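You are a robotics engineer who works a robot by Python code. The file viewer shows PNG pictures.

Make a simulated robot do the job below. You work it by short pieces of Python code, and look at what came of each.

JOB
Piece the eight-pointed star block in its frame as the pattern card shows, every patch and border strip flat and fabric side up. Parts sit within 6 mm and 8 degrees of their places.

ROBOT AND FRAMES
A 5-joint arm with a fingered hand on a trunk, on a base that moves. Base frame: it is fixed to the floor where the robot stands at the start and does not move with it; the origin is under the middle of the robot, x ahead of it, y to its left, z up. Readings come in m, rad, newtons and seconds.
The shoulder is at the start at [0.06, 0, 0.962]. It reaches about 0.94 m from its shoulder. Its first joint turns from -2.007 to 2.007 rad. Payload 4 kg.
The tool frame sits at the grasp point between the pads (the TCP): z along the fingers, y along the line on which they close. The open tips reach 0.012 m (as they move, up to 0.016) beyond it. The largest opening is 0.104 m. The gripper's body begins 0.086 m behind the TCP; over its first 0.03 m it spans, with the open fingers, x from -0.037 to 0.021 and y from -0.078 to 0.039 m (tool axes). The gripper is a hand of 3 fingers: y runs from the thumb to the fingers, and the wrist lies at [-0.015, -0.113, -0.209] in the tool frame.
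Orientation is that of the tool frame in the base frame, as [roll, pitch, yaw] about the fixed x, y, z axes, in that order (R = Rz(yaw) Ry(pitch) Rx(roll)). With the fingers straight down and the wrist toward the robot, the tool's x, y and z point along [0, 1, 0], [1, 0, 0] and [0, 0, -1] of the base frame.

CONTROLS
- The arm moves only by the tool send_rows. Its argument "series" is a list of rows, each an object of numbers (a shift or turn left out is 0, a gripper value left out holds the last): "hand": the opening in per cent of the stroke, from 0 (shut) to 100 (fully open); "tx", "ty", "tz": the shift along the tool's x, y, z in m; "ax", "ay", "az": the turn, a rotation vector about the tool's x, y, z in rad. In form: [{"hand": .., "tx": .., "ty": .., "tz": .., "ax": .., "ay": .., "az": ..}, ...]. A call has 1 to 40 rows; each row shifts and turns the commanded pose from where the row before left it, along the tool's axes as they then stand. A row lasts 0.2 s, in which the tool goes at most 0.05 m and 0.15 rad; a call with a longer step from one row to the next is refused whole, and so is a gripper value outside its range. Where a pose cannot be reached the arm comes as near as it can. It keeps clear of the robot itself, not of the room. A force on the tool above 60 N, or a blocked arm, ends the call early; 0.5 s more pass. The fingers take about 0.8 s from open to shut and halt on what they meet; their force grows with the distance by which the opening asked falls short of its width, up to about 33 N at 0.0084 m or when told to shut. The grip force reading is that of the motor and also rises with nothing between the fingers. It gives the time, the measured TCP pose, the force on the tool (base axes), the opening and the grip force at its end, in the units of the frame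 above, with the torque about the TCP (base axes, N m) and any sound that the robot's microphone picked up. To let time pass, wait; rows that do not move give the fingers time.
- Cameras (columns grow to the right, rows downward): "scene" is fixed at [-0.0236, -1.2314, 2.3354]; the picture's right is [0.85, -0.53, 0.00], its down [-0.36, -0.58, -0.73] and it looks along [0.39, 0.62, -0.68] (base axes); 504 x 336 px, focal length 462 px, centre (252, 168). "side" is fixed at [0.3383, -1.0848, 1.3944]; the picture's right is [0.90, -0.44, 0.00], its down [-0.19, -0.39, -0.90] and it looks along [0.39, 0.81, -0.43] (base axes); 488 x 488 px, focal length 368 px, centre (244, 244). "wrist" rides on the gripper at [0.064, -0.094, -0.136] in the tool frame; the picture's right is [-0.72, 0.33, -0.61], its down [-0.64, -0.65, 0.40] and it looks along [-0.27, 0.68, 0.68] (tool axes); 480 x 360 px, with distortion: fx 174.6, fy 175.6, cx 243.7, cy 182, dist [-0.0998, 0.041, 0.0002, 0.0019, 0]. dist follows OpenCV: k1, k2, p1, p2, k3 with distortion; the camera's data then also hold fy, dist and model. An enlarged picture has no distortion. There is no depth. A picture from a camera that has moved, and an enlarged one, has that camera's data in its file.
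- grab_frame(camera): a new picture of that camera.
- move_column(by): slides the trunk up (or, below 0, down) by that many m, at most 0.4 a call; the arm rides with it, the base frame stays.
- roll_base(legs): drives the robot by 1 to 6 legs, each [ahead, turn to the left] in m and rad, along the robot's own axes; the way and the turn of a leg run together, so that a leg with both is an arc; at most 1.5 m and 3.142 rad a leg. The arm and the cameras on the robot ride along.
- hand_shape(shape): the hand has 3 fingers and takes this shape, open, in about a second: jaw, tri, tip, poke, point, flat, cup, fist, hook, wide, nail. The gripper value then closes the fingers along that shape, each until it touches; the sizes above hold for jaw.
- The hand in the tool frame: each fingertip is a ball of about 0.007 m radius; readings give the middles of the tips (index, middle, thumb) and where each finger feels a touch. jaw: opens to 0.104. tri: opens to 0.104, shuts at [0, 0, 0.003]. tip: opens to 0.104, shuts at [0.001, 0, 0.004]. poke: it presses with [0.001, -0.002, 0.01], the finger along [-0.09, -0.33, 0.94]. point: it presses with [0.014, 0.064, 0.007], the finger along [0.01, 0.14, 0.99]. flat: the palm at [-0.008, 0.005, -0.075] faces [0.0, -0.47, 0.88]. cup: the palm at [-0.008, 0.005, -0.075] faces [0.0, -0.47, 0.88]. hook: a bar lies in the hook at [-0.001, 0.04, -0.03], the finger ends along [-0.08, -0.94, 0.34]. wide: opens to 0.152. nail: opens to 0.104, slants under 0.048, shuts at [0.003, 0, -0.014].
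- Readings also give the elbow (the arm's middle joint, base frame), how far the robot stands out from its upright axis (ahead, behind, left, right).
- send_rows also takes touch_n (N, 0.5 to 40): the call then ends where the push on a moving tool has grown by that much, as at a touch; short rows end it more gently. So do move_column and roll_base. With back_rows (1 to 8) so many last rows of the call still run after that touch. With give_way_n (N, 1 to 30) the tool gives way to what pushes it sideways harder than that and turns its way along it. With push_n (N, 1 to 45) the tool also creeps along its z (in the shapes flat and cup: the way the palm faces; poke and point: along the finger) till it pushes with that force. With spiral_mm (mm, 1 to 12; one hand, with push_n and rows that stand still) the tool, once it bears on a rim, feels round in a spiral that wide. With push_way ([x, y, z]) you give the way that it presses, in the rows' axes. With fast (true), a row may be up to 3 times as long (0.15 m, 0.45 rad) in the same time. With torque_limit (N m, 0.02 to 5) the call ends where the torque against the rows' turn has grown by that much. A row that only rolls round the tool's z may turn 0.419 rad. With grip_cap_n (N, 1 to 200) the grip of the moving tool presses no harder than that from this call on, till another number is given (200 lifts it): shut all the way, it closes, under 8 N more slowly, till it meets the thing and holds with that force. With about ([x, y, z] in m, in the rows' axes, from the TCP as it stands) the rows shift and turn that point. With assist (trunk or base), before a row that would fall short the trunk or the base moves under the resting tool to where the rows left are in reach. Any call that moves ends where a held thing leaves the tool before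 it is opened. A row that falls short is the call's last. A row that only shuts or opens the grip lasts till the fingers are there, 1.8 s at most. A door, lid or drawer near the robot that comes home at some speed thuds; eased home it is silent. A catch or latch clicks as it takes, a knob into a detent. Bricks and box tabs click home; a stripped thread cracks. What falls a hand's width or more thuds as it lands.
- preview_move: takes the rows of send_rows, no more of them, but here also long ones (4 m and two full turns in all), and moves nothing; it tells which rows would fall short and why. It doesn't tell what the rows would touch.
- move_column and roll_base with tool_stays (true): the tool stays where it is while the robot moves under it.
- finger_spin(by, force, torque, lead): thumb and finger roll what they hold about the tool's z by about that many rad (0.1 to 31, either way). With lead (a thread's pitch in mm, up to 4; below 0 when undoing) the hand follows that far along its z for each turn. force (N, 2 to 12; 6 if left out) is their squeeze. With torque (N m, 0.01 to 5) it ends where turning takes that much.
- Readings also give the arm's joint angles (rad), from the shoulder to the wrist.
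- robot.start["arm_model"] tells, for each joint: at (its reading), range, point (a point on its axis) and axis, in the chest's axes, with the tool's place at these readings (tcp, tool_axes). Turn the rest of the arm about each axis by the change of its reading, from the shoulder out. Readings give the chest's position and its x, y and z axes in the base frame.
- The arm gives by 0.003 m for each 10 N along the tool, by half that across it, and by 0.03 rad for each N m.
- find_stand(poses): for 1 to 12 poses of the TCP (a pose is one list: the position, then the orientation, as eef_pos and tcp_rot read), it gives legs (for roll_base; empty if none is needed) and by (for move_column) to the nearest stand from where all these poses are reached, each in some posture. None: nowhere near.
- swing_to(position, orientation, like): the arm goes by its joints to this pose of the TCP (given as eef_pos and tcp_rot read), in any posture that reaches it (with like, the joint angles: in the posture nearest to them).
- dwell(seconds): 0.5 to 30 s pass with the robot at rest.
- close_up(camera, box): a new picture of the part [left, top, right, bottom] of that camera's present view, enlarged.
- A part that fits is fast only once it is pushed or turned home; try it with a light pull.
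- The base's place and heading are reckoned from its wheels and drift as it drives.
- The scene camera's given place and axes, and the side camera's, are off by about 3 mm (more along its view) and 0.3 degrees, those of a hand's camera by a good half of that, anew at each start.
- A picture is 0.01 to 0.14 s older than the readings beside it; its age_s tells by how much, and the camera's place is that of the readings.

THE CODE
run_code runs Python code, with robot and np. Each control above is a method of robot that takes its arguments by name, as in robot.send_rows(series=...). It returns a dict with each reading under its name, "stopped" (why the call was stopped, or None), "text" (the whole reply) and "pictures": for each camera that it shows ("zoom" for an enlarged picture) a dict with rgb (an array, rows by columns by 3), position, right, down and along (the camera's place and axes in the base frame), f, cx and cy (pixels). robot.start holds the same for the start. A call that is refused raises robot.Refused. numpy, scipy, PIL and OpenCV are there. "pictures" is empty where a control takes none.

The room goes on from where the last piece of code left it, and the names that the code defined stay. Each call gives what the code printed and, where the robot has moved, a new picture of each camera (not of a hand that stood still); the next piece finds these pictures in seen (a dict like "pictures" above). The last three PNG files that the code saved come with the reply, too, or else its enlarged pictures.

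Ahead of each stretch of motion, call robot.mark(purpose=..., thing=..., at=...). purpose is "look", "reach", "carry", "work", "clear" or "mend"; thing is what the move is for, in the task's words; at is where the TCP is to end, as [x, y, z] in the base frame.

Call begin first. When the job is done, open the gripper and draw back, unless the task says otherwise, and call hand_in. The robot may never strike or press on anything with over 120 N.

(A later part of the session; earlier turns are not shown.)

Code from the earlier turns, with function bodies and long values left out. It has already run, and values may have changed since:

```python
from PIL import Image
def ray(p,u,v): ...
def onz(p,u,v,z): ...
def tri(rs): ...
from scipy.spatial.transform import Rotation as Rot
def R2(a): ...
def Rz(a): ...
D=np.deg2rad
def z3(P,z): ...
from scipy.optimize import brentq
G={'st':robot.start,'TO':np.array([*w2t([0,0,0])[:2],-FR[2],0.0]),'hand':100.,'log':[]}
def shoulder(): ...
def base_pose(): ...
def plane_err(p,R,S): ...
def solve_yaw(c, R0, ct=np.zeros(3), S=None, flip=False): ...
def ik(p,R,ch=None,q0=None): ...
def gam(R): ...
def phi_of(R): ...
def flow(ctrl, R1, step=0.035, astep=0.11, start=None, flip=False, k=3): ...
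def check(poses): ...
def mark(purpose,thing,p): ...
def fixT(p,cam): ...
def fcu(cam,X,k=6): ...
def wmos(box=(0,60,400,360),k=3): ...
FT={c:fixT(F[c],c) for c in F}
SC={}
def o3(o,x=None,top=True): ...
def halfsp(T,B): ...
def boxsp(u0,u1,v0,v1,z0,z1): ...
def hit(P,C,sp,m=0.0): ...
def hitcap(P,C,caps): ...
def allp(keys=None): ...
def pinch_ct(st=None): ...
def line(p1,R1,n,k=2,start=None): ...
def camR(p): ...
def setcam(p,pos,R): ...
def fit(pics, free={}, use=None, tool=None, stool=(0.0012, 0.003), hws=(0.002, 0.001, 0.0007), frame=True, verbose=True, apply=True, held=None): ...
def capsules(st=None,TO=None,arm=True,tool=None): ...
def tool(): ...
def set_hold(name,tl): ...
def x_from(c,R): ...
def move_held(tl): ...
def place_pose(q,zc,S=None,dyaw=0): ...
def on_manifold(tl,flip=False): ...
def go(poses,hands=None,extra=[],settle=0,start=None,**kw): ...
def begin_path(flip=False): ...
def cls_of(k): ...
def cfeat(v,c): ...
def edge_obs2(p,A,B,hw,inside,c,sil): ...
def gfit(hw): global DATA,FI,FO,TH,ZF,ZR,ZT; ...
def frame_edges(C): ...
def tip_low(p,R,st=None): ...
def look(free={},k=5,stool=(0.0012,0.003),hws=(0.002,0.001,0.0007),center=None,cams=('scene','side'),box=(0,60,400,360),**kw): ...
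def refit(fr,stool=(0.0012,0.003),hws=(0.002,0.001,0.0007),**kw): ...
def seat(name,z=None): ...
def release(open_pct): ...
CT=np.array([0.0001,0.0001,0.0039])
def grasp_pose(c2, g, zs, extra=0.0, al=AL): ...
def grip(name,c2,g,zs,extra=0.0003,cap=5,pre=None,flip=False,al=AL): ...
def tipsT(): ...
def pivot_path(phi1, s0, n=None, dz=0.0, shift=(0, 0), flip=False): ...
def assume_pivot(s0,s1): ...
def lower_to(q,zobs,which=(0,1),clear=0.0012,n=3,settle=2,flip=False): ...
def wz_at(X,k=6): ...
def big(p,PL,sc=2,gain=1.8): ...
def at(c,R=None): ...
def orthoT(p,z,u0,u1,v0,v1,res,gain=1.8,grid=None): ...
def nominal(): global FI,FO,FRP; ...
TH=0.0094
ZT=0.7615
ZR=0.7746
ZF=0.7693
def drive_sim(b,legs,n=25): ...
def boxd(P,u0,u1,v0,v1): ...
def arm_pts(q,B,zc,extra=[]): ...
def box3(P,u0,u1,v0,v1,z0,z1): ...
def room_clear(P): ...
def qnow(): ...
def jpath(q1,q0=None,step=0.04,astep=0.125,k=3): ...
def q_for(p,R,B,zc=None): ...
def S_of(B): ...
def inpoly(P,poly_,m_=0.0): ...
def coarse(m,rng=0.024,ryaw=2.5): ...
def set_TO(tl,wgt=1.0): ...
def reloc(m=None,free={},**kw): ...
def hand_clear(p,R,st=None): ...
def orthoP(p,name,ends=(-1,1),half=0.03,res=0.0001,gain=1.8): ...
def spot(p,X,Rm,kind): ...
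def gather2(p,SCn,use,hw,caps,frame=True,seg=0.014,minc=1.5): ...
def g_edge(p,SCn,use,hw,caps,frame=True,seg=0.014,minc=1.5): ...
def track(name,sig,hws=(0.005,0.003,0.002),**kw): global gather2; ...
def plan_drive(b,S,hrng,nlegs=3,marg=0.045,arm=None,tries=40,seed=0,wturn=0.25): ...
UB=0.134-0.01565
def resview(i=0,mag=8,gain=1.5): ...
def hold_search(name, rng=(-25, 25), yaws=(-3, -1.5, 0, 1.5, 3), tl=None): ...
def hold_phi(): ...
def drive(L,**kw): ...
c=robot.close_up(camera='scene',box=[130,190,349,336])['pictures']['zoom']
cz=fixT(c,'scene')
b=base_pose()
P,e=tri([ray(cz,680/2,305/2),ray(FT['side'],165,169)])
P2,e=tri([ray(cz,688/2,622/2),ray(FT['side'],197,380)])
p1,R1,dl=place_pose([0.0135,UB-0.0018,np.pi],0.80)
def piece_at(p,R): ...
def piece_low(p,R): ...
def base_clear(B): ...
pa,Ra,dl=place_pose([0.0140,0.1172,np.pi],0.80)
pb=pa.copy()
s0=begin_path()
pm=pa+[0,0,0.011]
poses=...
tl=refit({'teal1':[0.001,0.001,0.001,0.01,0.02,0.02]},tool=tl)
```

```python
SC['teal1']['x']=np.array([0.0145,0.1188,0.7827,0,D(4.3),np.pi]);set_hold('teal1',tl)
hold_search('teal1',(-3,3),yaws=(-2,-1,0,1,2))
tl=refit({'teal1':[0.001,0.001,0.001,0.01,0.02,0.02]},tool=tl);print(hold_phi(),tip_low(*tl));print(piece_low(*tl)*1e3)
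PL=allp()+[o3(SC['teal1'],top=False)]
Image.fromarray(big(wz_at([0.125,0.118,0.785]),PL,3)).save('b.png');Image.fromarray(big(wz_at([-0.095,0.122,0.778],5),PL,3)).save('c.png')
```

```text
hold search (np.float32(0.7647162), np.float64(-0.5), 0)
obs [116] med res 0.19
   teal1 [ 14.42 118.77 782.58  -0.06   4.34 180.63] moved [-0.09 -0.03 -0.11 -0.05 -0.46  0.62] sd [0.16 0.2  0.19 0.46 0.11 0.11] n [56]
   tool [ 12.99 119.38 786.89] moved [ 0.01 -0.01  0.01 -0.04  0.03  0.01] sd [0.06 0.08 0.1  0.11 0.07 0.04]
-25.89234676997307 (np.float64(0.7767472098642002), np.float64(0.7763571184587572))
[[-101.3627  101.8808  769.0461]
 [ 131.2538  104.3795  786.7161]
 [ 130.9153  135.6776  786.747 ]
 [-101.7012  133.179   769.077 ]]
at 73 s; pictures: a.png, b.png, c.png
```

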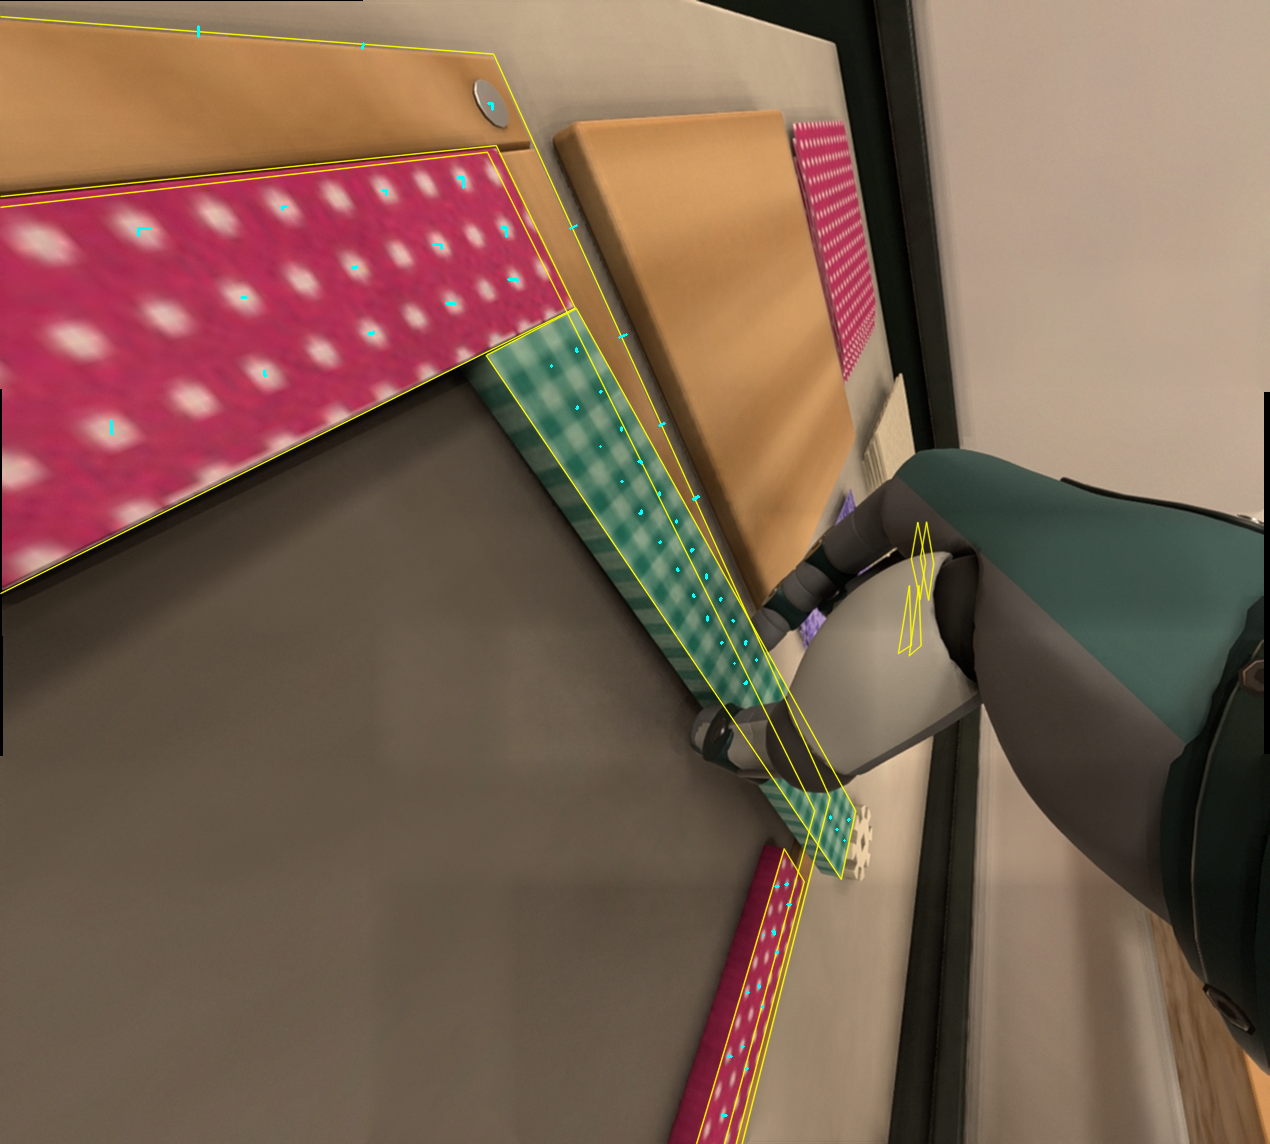

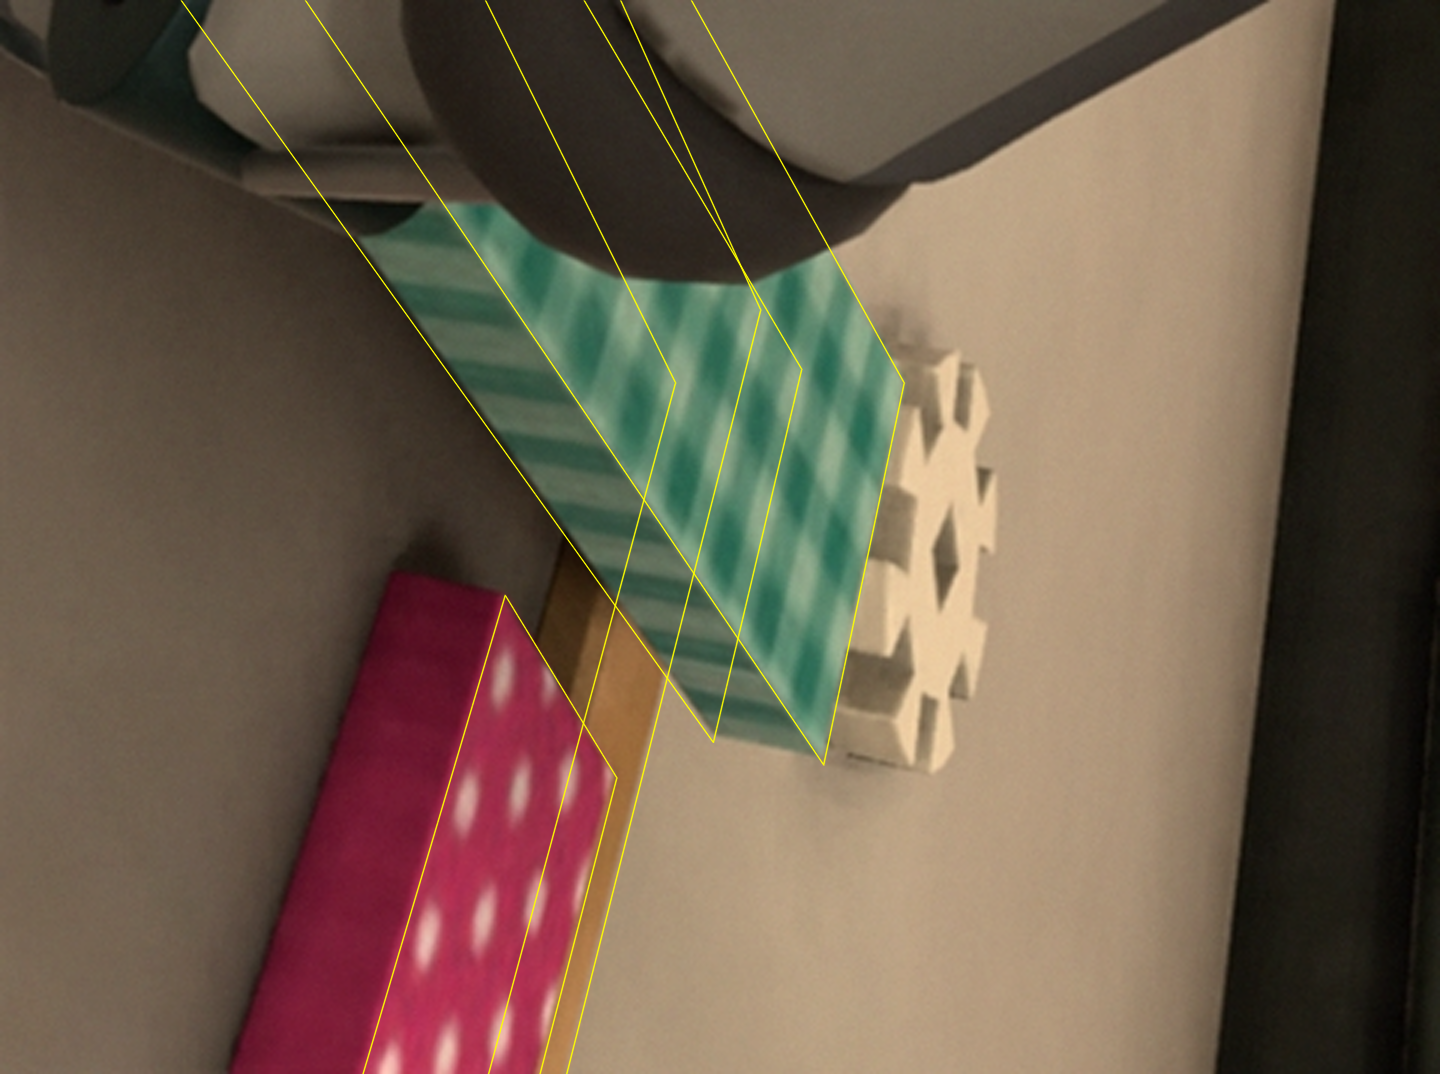

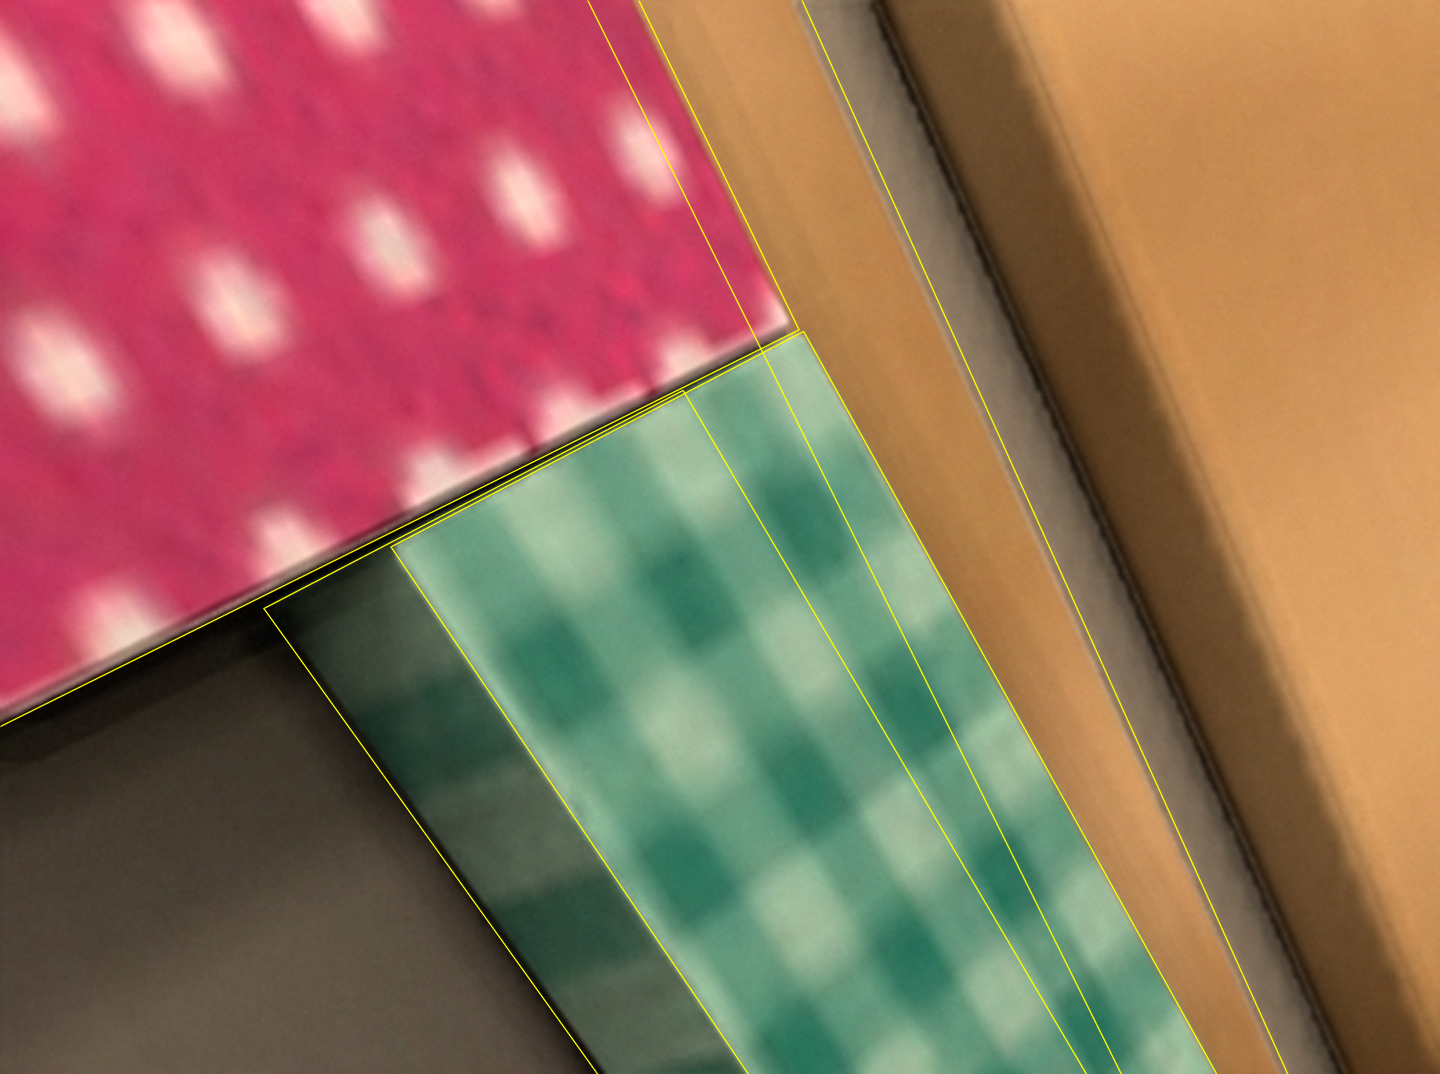

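```python
def nudge_pose(du,dv,dz,dyaw,flip=False):
    s0=begin_path(flip);p0,R0=s0;c=p0+R0@CT+[du,dv,dz]
    al=np.arcsin(-R0[2,1]);g=gam(R0)+dyaw;ph0=phi_of(R0)
    def T(dl): R=Rz(dyaw)@R0@Rot.from_rotvec([0,dl,0]).as_matrix();return c-R@CT,R
    dl=brentq(lambda dl:plane_err(*T(dl),shoulder()),-0.3,0.3);return s0,T(dl)
s0,(p1,R1)=nudge_pose(0.0007,-0.0013,-0.001,D(-0.6))
mark('carry',G['thing'],p1)
go(line(p1,R1,2,start=s0),settle=2)
G['pics']=[wmos((0,0,400,360))];G['tool']=tl=fit(G['pics'],use=[k for k in SC if k!='teal1'])[1];move_held(tl)
tl=refit({'teal1':[0.001,0.001,0.001,0.01,0.02,0.02]},tool=tl);print(hold_phi(),tip_low(*tl));print(piece_low(*tl)*1e3)
```

```text
t 73.8 stop None p [0.0145 0.1201 0.7843] gam 90.23 phi -30.26 al -1.07 F [0.5, 0.1, 0.3] gap 0.0282 grip 3.8
   tips [[0.0001, 0.0198, 0.0037], [-0.0082, -0.0035, -0.0549], [0.0002, -0.0219, 0.0028]] chest z 1.1607 {'touch': [[0.0003, 0.0163, 0.0047], None, [0.0, -0.0159, 0.0029]]}
   err mm [ 0.78  2.   -1.61] deg [ 0.77 -0.61 -0.06]
obs [60] med res 0.18
   tool [ 13.77 118.4  785.67] moved [-0.73 -1.71  1.37 -0.2   0.23 -0.05] sd [0.06 0.08 0.11 0.11 0.06 0.05]
obs [116] med res 0.20
   teal1 [  15.14  117.76  781.32   -0.6     3.67 -180.09] moved [-0.04 -0.05 -0.03  0.03 -0.47 -0.09] sd [0.16 0.2  0.19 0.46 0.11 0.11] n [56]
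   tool [ 13.8  118.37 785.63] moved [ 0.02 -0.03 -0.04 -0.11  0.06  0.02] sd [0.06 0.08 0.1  0.11 0.06 0.05]
-26.29783342674247 (np.float64(0.7756351944529024), np.float64(0.7749167958827795))
[[-100.9815  102.3553  768.9997]
 [ 131.8393  101.9605  783.941 ]
 [ 131.8714  133.2588  784.2675]
 [-100.9494  133.6536  769.3262]]
at 74 s; pictures: scene, wrist, side, a.png
```

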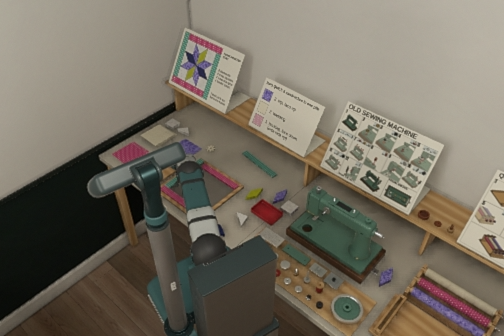

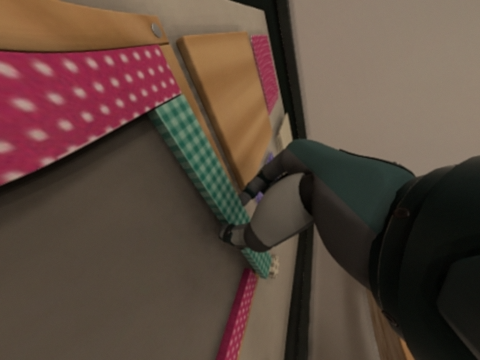

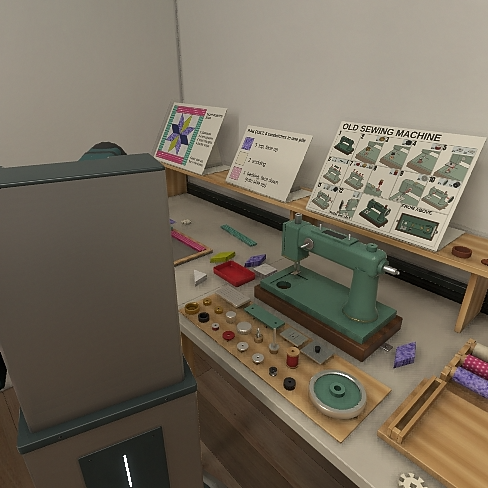

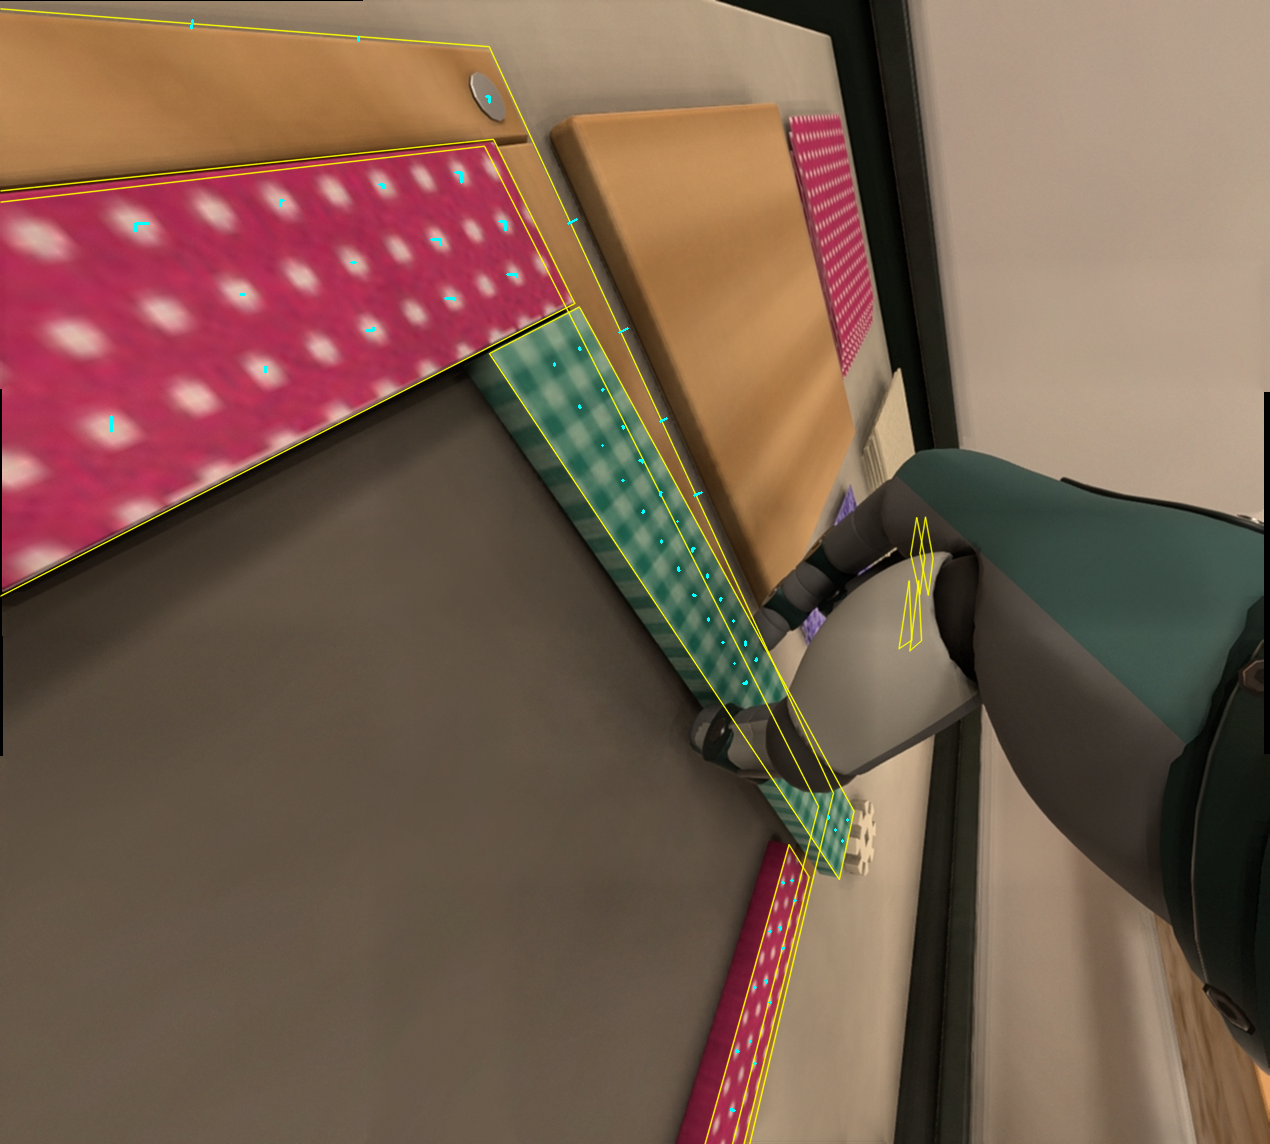

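```python
G['thing']='teal border strip'
r=release(40)
print(tool())
look({'teal1':[0.003,0.003,0.003,0.05,0.05,0.03]},box=(0,0,400,360))
print(SC['teal1'])
```

```text
t 75.0 stop None p [0.0146 0.1201 0.7842] gam 90.23 phi -30.26 al -1.07 F [-0.2, 0.4, 0.4] gap 0.0425 grip 0.0
   tips [[0.0, 0.029, 0.0038], [-0.0087, -0.004, -0.0482], [0.0005, -0.0291, 0.0028]] chest z 1.1607 {}
(array([0.0138, 0.1184, 0.7856]), array([[-0.8663, -0.0034,  0.4995],
       [ 0.0036,  0.9999,  0.0131],
       [-0.4995,  0.0131, -0.8662]]))
obs [115, 10, 0] med res 0.15
   teal1 [  15.77  117.47  773.79    0.43    0.03 -180.16] moved [ 0.63 -0.29 -0.21  0.43  0.03 -0.07] sd [0.17 0.21 0.2  0.74 0.14 0.13] n [54, 10, 0]
   tool [ 13.94 118.31 785.6 ] moved [-0.65 -1.77  1.4  -0.25  0.24 -0.02] sd [0.06 0.07 0.1  0.1  0.06 0.04]
{'kind': 'strip', 'x': array([ 0.0158,  0.1175,  0.7738,  0.0075,  0.0004, -3.1441]), 'ok': True}
at 75 s; pictures: scene, wrist, side, a.png, b.png
```

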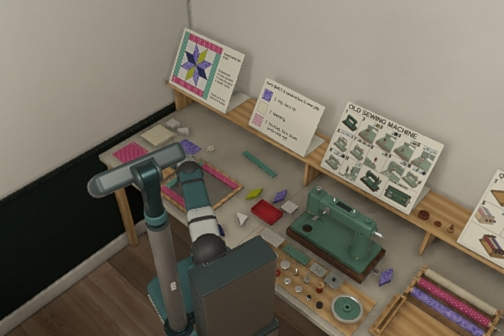

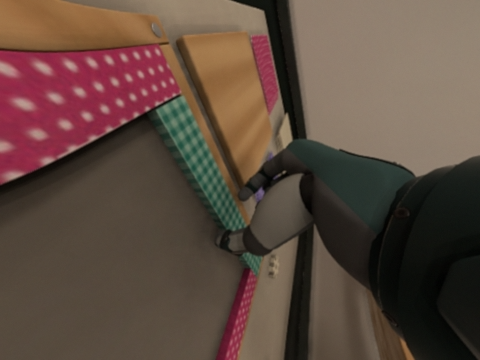

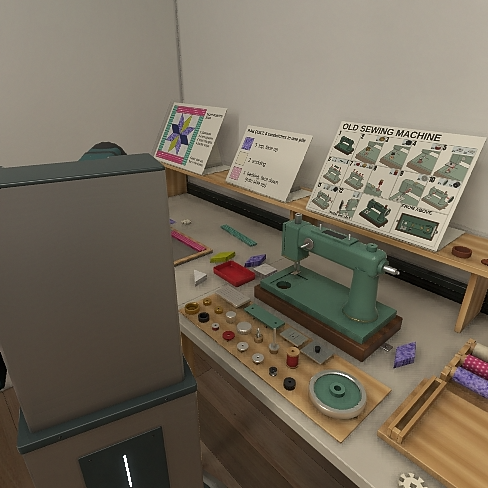

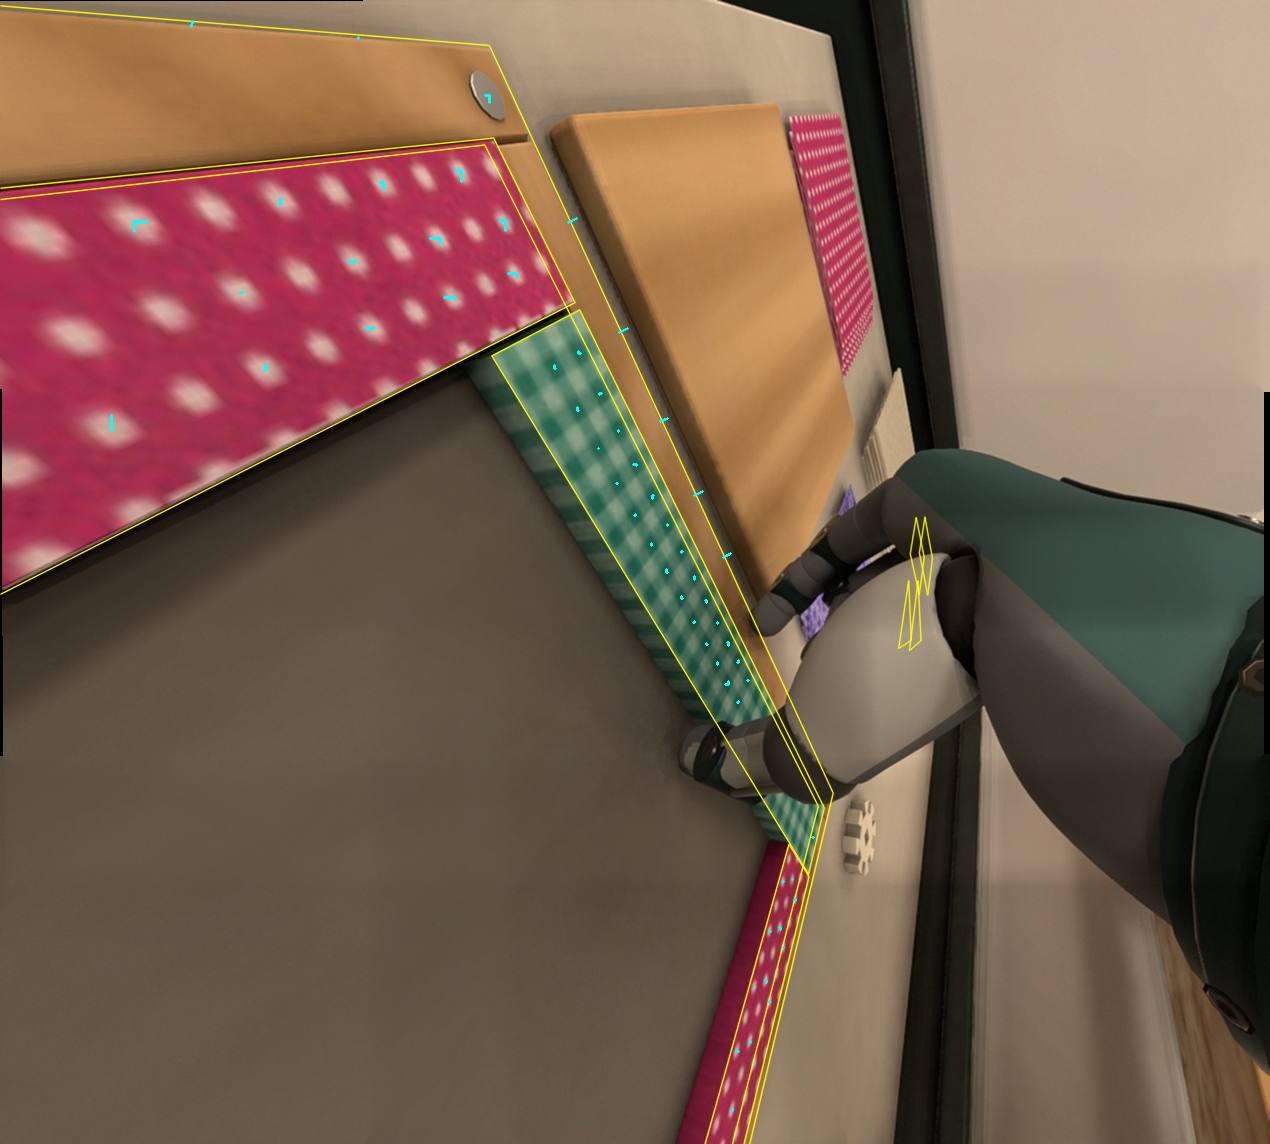

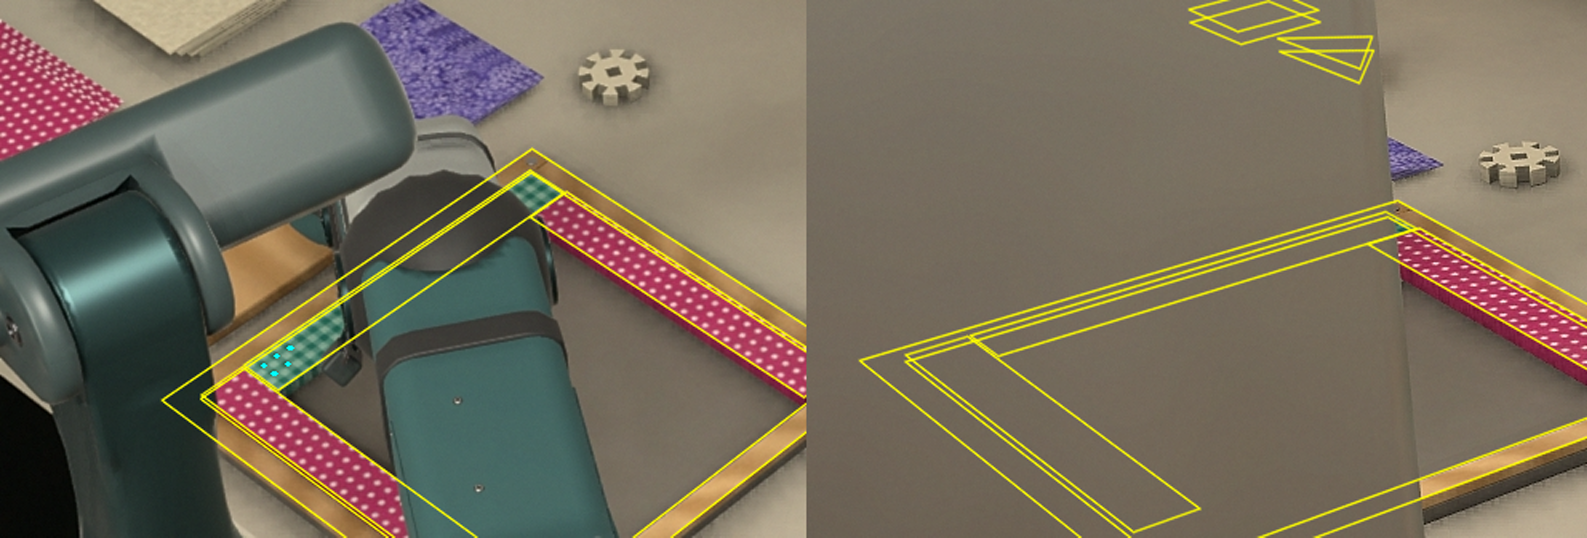

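```python
import inspect
def fake_st(gap):
    st=dict(G['st']);st['fingertips']=[[0,gap/2+0.0077,0.0038],[-0.0087,-0.004,-0.0482],[0.0005,-gap/2-0.0079,0.0028]];return st
TRAY=(0.065,0.155,-0.395,-0.262,0.7,0.785)
def hand_pts(p,R,gap,n=7):
    C=capsules(st=fake_st(gap),tool=(p,R),arm=False)+[(R@[0.064,-0.098,-0.137]+p,R@[0,-0.065,-0.14]+p,0.02)]
    return np.vstack([a+(b-a)*np.linspace(0,1,n)[:,None] for a,b,r in C]),np.repeat([r for a,b,r in C],n)
def tray_clear(p,R,gap):
    P,r=hand_pts(p,R,gap);return (box3(P,*TRAY)-r).min()
EXP=1.010
DIA={a:np.array([0.05467*EXP*np.cos(D(a)),0.05467*EXP*np.sin(D(a)),D(a)]) for a in (22.5,67.5,112.5,157.5,-157.5,-112.5,-67.5,-22.5)}
S=shoulder();print(S)
for k,zs in(('green1',ZT+TH),('green2',ZT)):
    x=SC[k]['x'];g=x[5]+D(67.5);p,R,ph=grasp_pose(x[:2],g,zs,0.001)
    print(k,np.round(x*[1e3,1e3,1e3,57.3,57.3,57.3],1),'phi',np.rad2deg(ph),ik(p,R),'tray',[round(tray_clear(p,R,w),4) for w in(0.041,0.049,0.053)],hand_clear(p,R))
for a in(-22.5,157.5,112.5,-67.5):
    p,R,ph=grasp_pose(DIA[a][:2],D(45),ZF);print(a,np.rad2deg(ph),ik(p,R)[2:])
for k,zs in(('purB1',ZT+TH),('purB2',ZT)):
    x=SC[k]['x'];g=x[5]-D(67.5);p,R,ph=grasp_pose(x[:2],g,zs,0.001)
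    print(k,'phi',np.rad2deg(ph),ik(p,R),hand_clear(p,R))
t=[fcu('scene',np.array([0.14,-0.24,0.77]),6),fcu('side',np.array([0.14,-0.24,0.77]),6)]
PL=[o3(SC[k]) for k in('green1','green2','purA1','sqA1')]+[z3(np.array([[0.065,-0.395],[0.155,-0.395],[0.155,-0.262],[0.065,-0.262]]),0.785)]
ims=[big(p,PL,sc=2,gain=1.4) for p in t]
Image.fromarray(ims[0]).save('a.png');Image.fromarray(ims[1]).save('b.png')
```

```text
[-0.4176 -0.5257  1.1607]
green1 [ 143.5 -219.   775.6    0.     0.    -8.9] phi -24.70393684000767 (array([ 0.7788,  1.0905,  1.6093, -0.3173, -0.6526]), (np.float64(5.675542700869067e-05), 2.3792257595102328e-05), np.float64(0.5351710283720101), True) tray [np.float64(0.0084), np.float64(0.005), np.float64(0.0033)] 0.11698839162671229
green2 [ 143.5 -217.8  766.2    0.     0.   -11. ] phi -22.543910859488232 (array([ 0.7801,  1.1145,  1.58  , -0.2943, -0.6038]), (np.float64(5.592944180433345e-05), 2.3559616488079467e-05), np.float64(0.5416948068596406), True) tray [np.float64(0.0071), np.float64(0.0038), np.float64(0.0022)] 0.11433750046440577
-22.5 0.599238134425729 (np.float64(0.5994937597558551), True)
157.5 7.017408260684253 (np.float64(0.5666796202508346), True)
112.5 6.611436585707877 (np.float64(0.6066869054963928), True)
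-67.5 0.6358034693460565 (np.float64(0.5591159163401033), True)
purB1 phi 25.27556421672566 (array([ 1.9388,  1.1829,  1.4354, -0.2405,  0.6654]), (np.float64(0.00011657792188638967), 0.00016947921759001252), np.float64(0.5720661562345359), True) -0.02
purB2 phi 27.43857927299318 (array([ 1.9423,  1.2067,  1.4392, -0.2873,  0.712 ]), (np.float64(0.00011813635036919192), 0.00016690169506664775), np.float64(0.5712975309999571), True) -0.02
at 75 s; pictures: a.png, b.png
```

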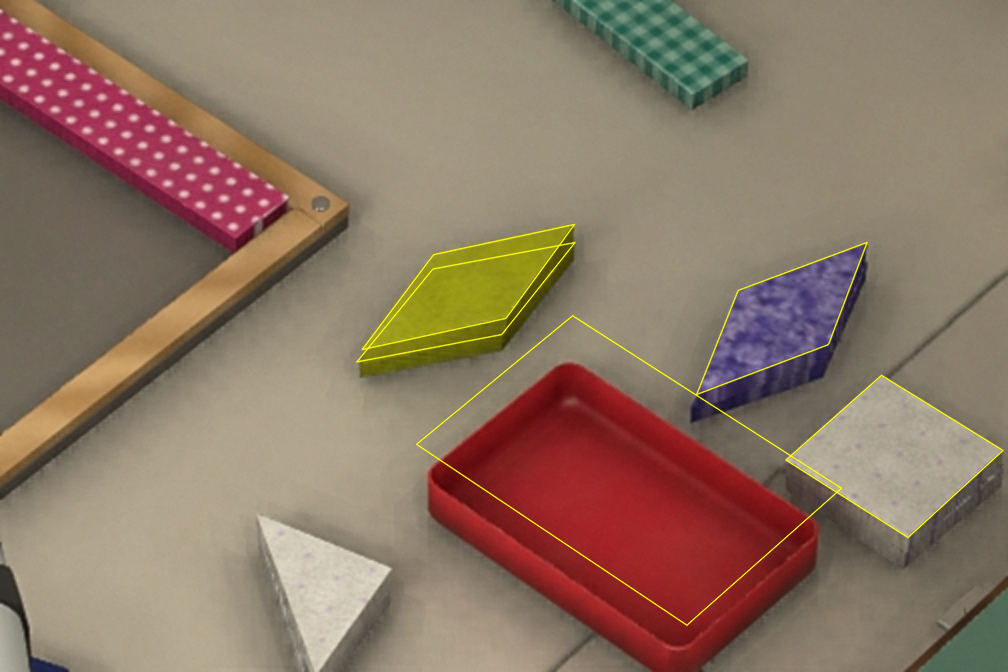

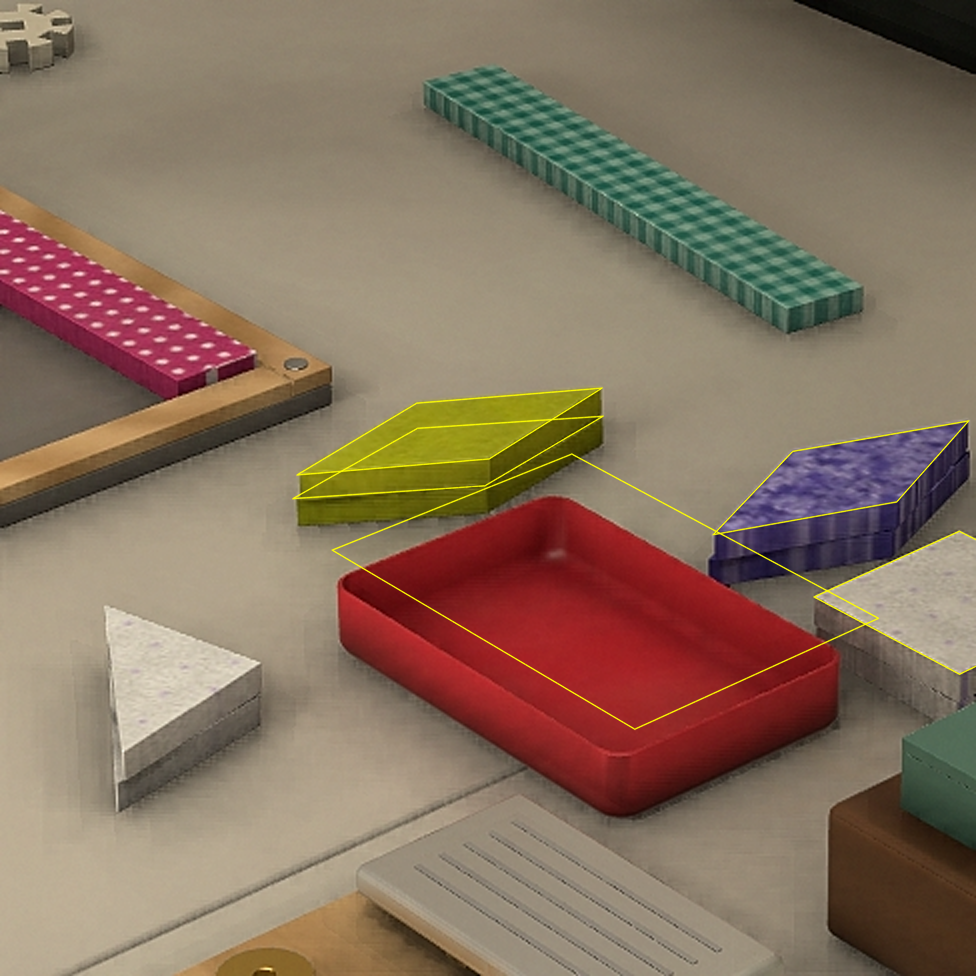

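```python
def approach(name,g,zs,thing,hover=0.012,gap=0.054,lift=0.07,extra=0.001,flip=False,c2=None,mid=[],settle=1,lift0=None):
    G['thing']=thing;x=SC[name]['x'];p1,R1,ph=grasp_pose(x[:2] if c2 is None else c2,g,zs,extra);ph_=p1+[0,0,hover]
    s0=begin_path(flip);ctrl=[s0[0]+[0,0,lift if lift0 is None else lift0]]+list(mid)+[ph_+[0,0,lift],ph_]
    poses=flow(ctrl,R1,start=s0,flip=flip);assert check(poses)
    h0=G['st']['gripper_width'] if 'gripper_width' in G['st'] else None
    print('clear',min(hand_clear(*x) for x in poses),'z',np.round([x[0][2] for x in poses],3))
    hands=[None]*len(poses);hands[min(3,len(poses)-1)]=gap/0.00104
    return poses,hands,p1
print([k for k in G['st'].keys()])
x=SC['green1']['x'];poses,hands,p1=approach('green1',x[5]+D(67.5),ZT+TH,'green diamond patch')
mark('reach',G['thing'],p1);go(poses,hands,settle=1)
look({'green1':[0.002,0.002,0.0005,0,0,0.03],'green2':[0.002,0.002,0.0003,0,0,0.03]},box=(0,60,400,360),center=SC['green1']['x'][:3])
```

```text
['stopped', 'text', 't', 'eef_pos', 'tcp_rot', 'force', 'mean force', 'wrist_torque', 'finger_gap', 'gripper_force', 'shape', 'fingertips', 'joint angles', 'elbow', "joints allow a turn about the tool's z of", 'trunk travel left (down, up)', 'robot x, y, heading', 'stands out', 'chest position', 'chest axes', 'pictures']
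n 14 bad [] q_end [ 0.7788  1.0601  1.6268 -0.3044 -0.6526] wrist dist 0.526 0.651
clear 0.12339388016120764 z [0.796 0.811 0.824 0.832 0.838 0.841 0.843 0.843 0.842 0.838 0.832 0.82  0.806 0.795]
t 78.2 stop None p [ 0.1416 -0.2183  0.7939] gam 58.54 phi -24.52 al -0.14 F [0.3, -0.3, -0.4] gap 0.0514 grip 0.1
   tips [[-0.0003, 0.0328, 0.0044], [-0.0087, -0.004, -0.0482], [-0.0005, -0.0348, 0.0033]] chest z 1.1608 {}
   err mm [-0.58  0.04 -1.38] deg [ 0.21  0.08 -0.09]
obs [97, 0, 20] med res 0.33
   green1 [ 143.51 -218.57  775.47    0.      0.     -8.95] moved [-0.03  0.44 -0.13  0.    0.   -0.08] sd [0.34 0.25 0.22 0.   0.   0.31] n [10, 0, 16]
   green2 [ 144.04 -217.96  766.08    0.      0.    -10.74] moved [ 0.53 -0.13 -0.12  0.    0.    0.26] sd [0.35 0.26 0.27 0.   0.   0.41] n [7, 0, 4]
   tool [ 140.   -217.36  794.13] moved [-1.59  0.9   0.23  0.04  0.29  0.04] sd [0.07 0.13 0.1  0.05 0.1  0.05]
at 78 s; pictures: scene, wrist, side, a.png, b.png
```

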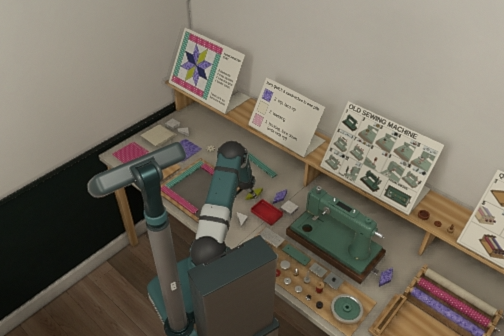

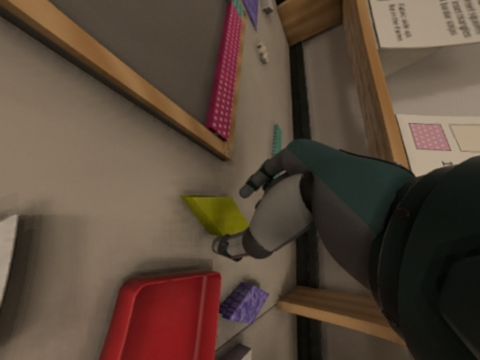

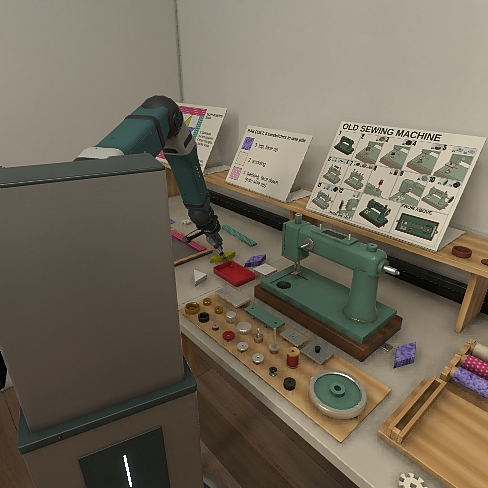

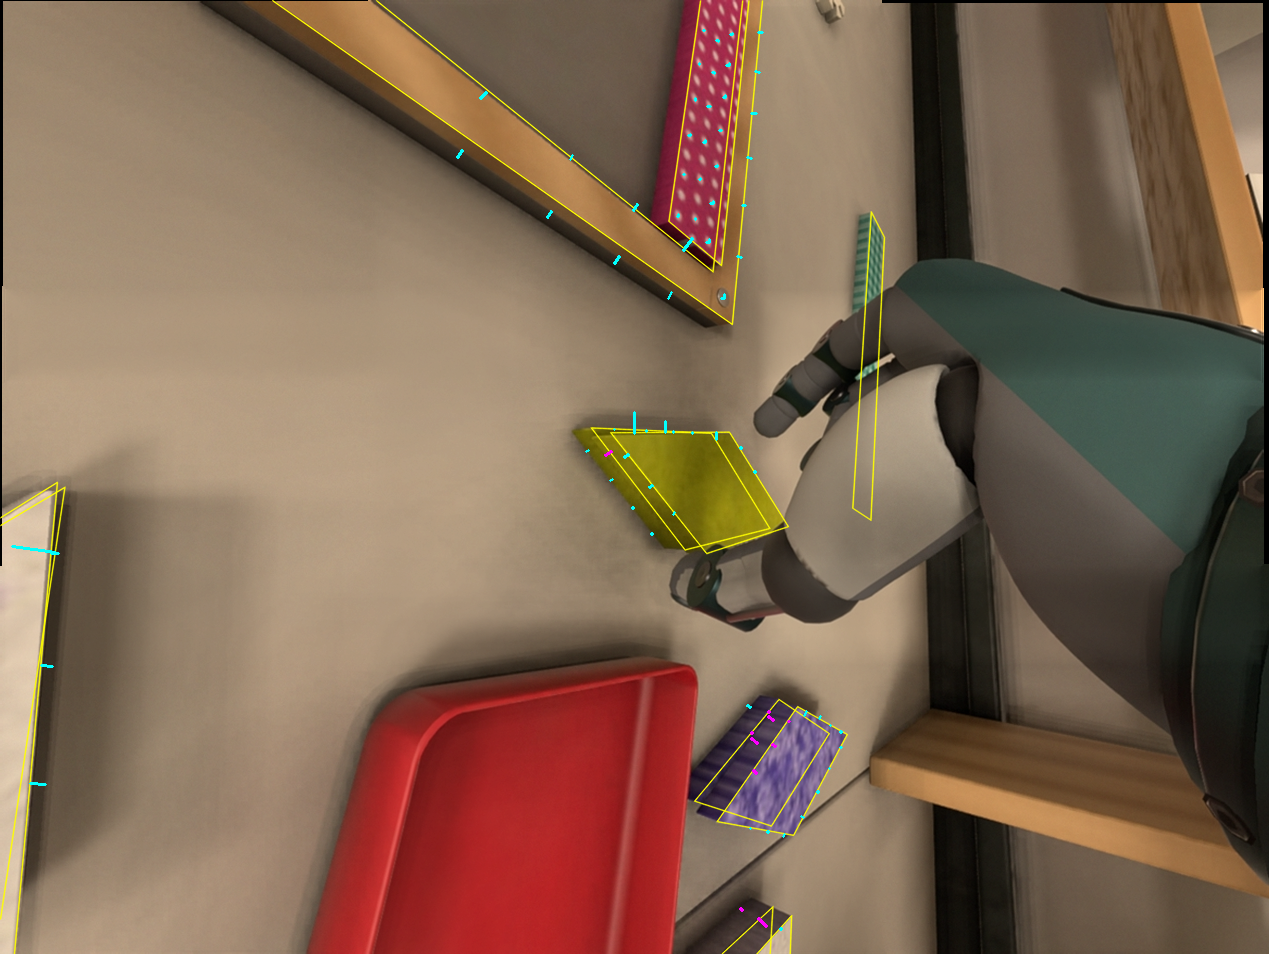

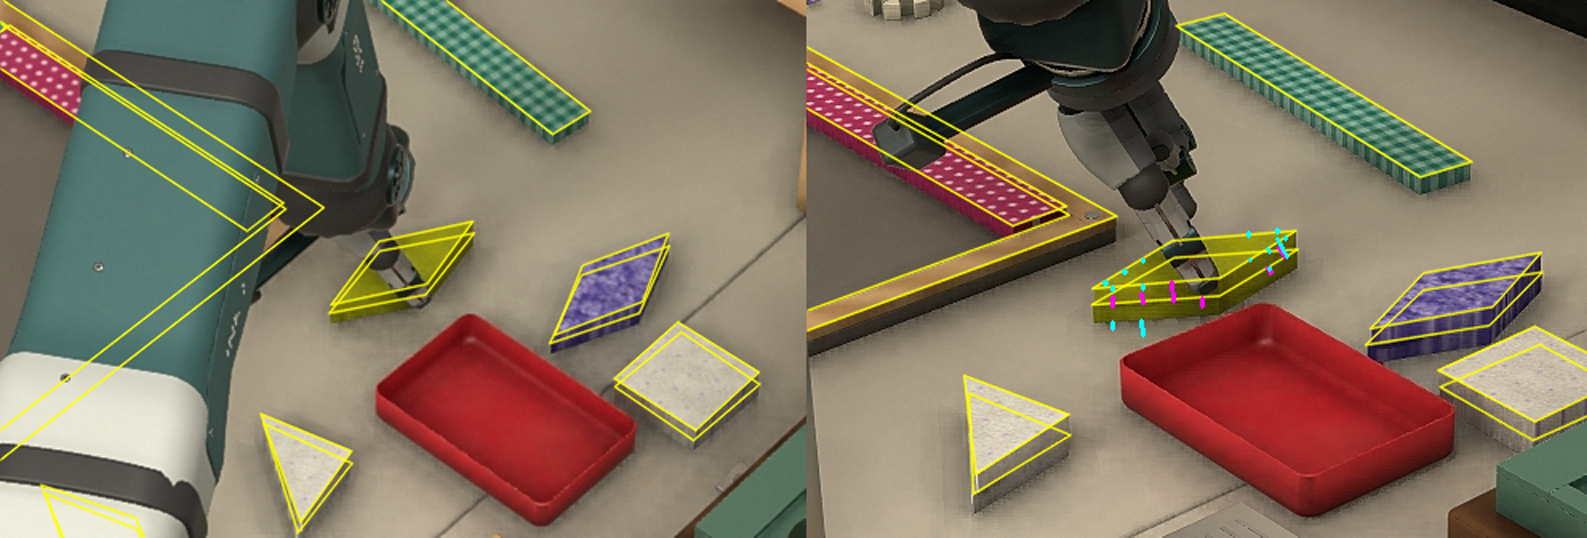

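```python
x=SC['green1']['x'];grip('green1',x[:2],x[5]+D(67.5),ZT+TH,extra=0.0005,cap=4)
G['held']=None
look({'green1':[0.002,0.002,0.0005,0.01,0.01,0.03],'green2':[0.001,0.001,0,0,0,0.02]},center=x[:3])
set_hold('green1',tool());print(G['inhand'][0]*1e3,hold_phi(),tip_low(*tool()))
```

```text
t 80.1 stop None p [ 0.1427 -0.2191  0.7845] gam 58.44 phi -24.69 al -0.29 F [0.0, 0.1, 0.0] gap 0.0378 grip 3.8
   tips [[-0.0003, 0.0261, 0.0039], [-0.0083, -0.0034, -0.0502], [0.0001, -0.0264, 0.0026]] chest z 1.1607 {'touch': [[0.0008, 0.0206, 0.0051], None, [0.0004, -0.0199, 0.0057]]}
   err mm [ 0.54 -1.25  1.71] deg [ 0.18 -0.26 -0.11]
aim [ 142.1471 -217.8581  782.7884]
obs [93, 0, 19] med res 0.30
   green1 [ 142.33 -219.45  775.24    0.02   -1.1   -10.27] moved [-1.18 -0.88 -0.23  0.02 -1.1  -1.32] sd [0.42 0.32 0.25 0.5  0.35 0.55] n [10, 0, 17]
   green2 [ 143.93 -218.05  766.08    0.      0.    -10.78] moved [-0.12 -0.09  0.    0.    0.   -0.04] sd [0.27 0.2  0.   0.   0.   0.34] n [8, 0, 2]
   tool [ 141.76 -219.19  785.17] moved [-0.93 -0.09  0.67 -0.04  0.27  0.09] sd [0.06 0.13 0.1  0.05 0.1  0.06]
[3.5532 0.0562 9.2945] -23.467996916781864 (np.float64(0.7747979492837274), np.float64(0.7748083883125156))
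at 80 s; pictures: scene, wrist, side, a.png, b.png
```

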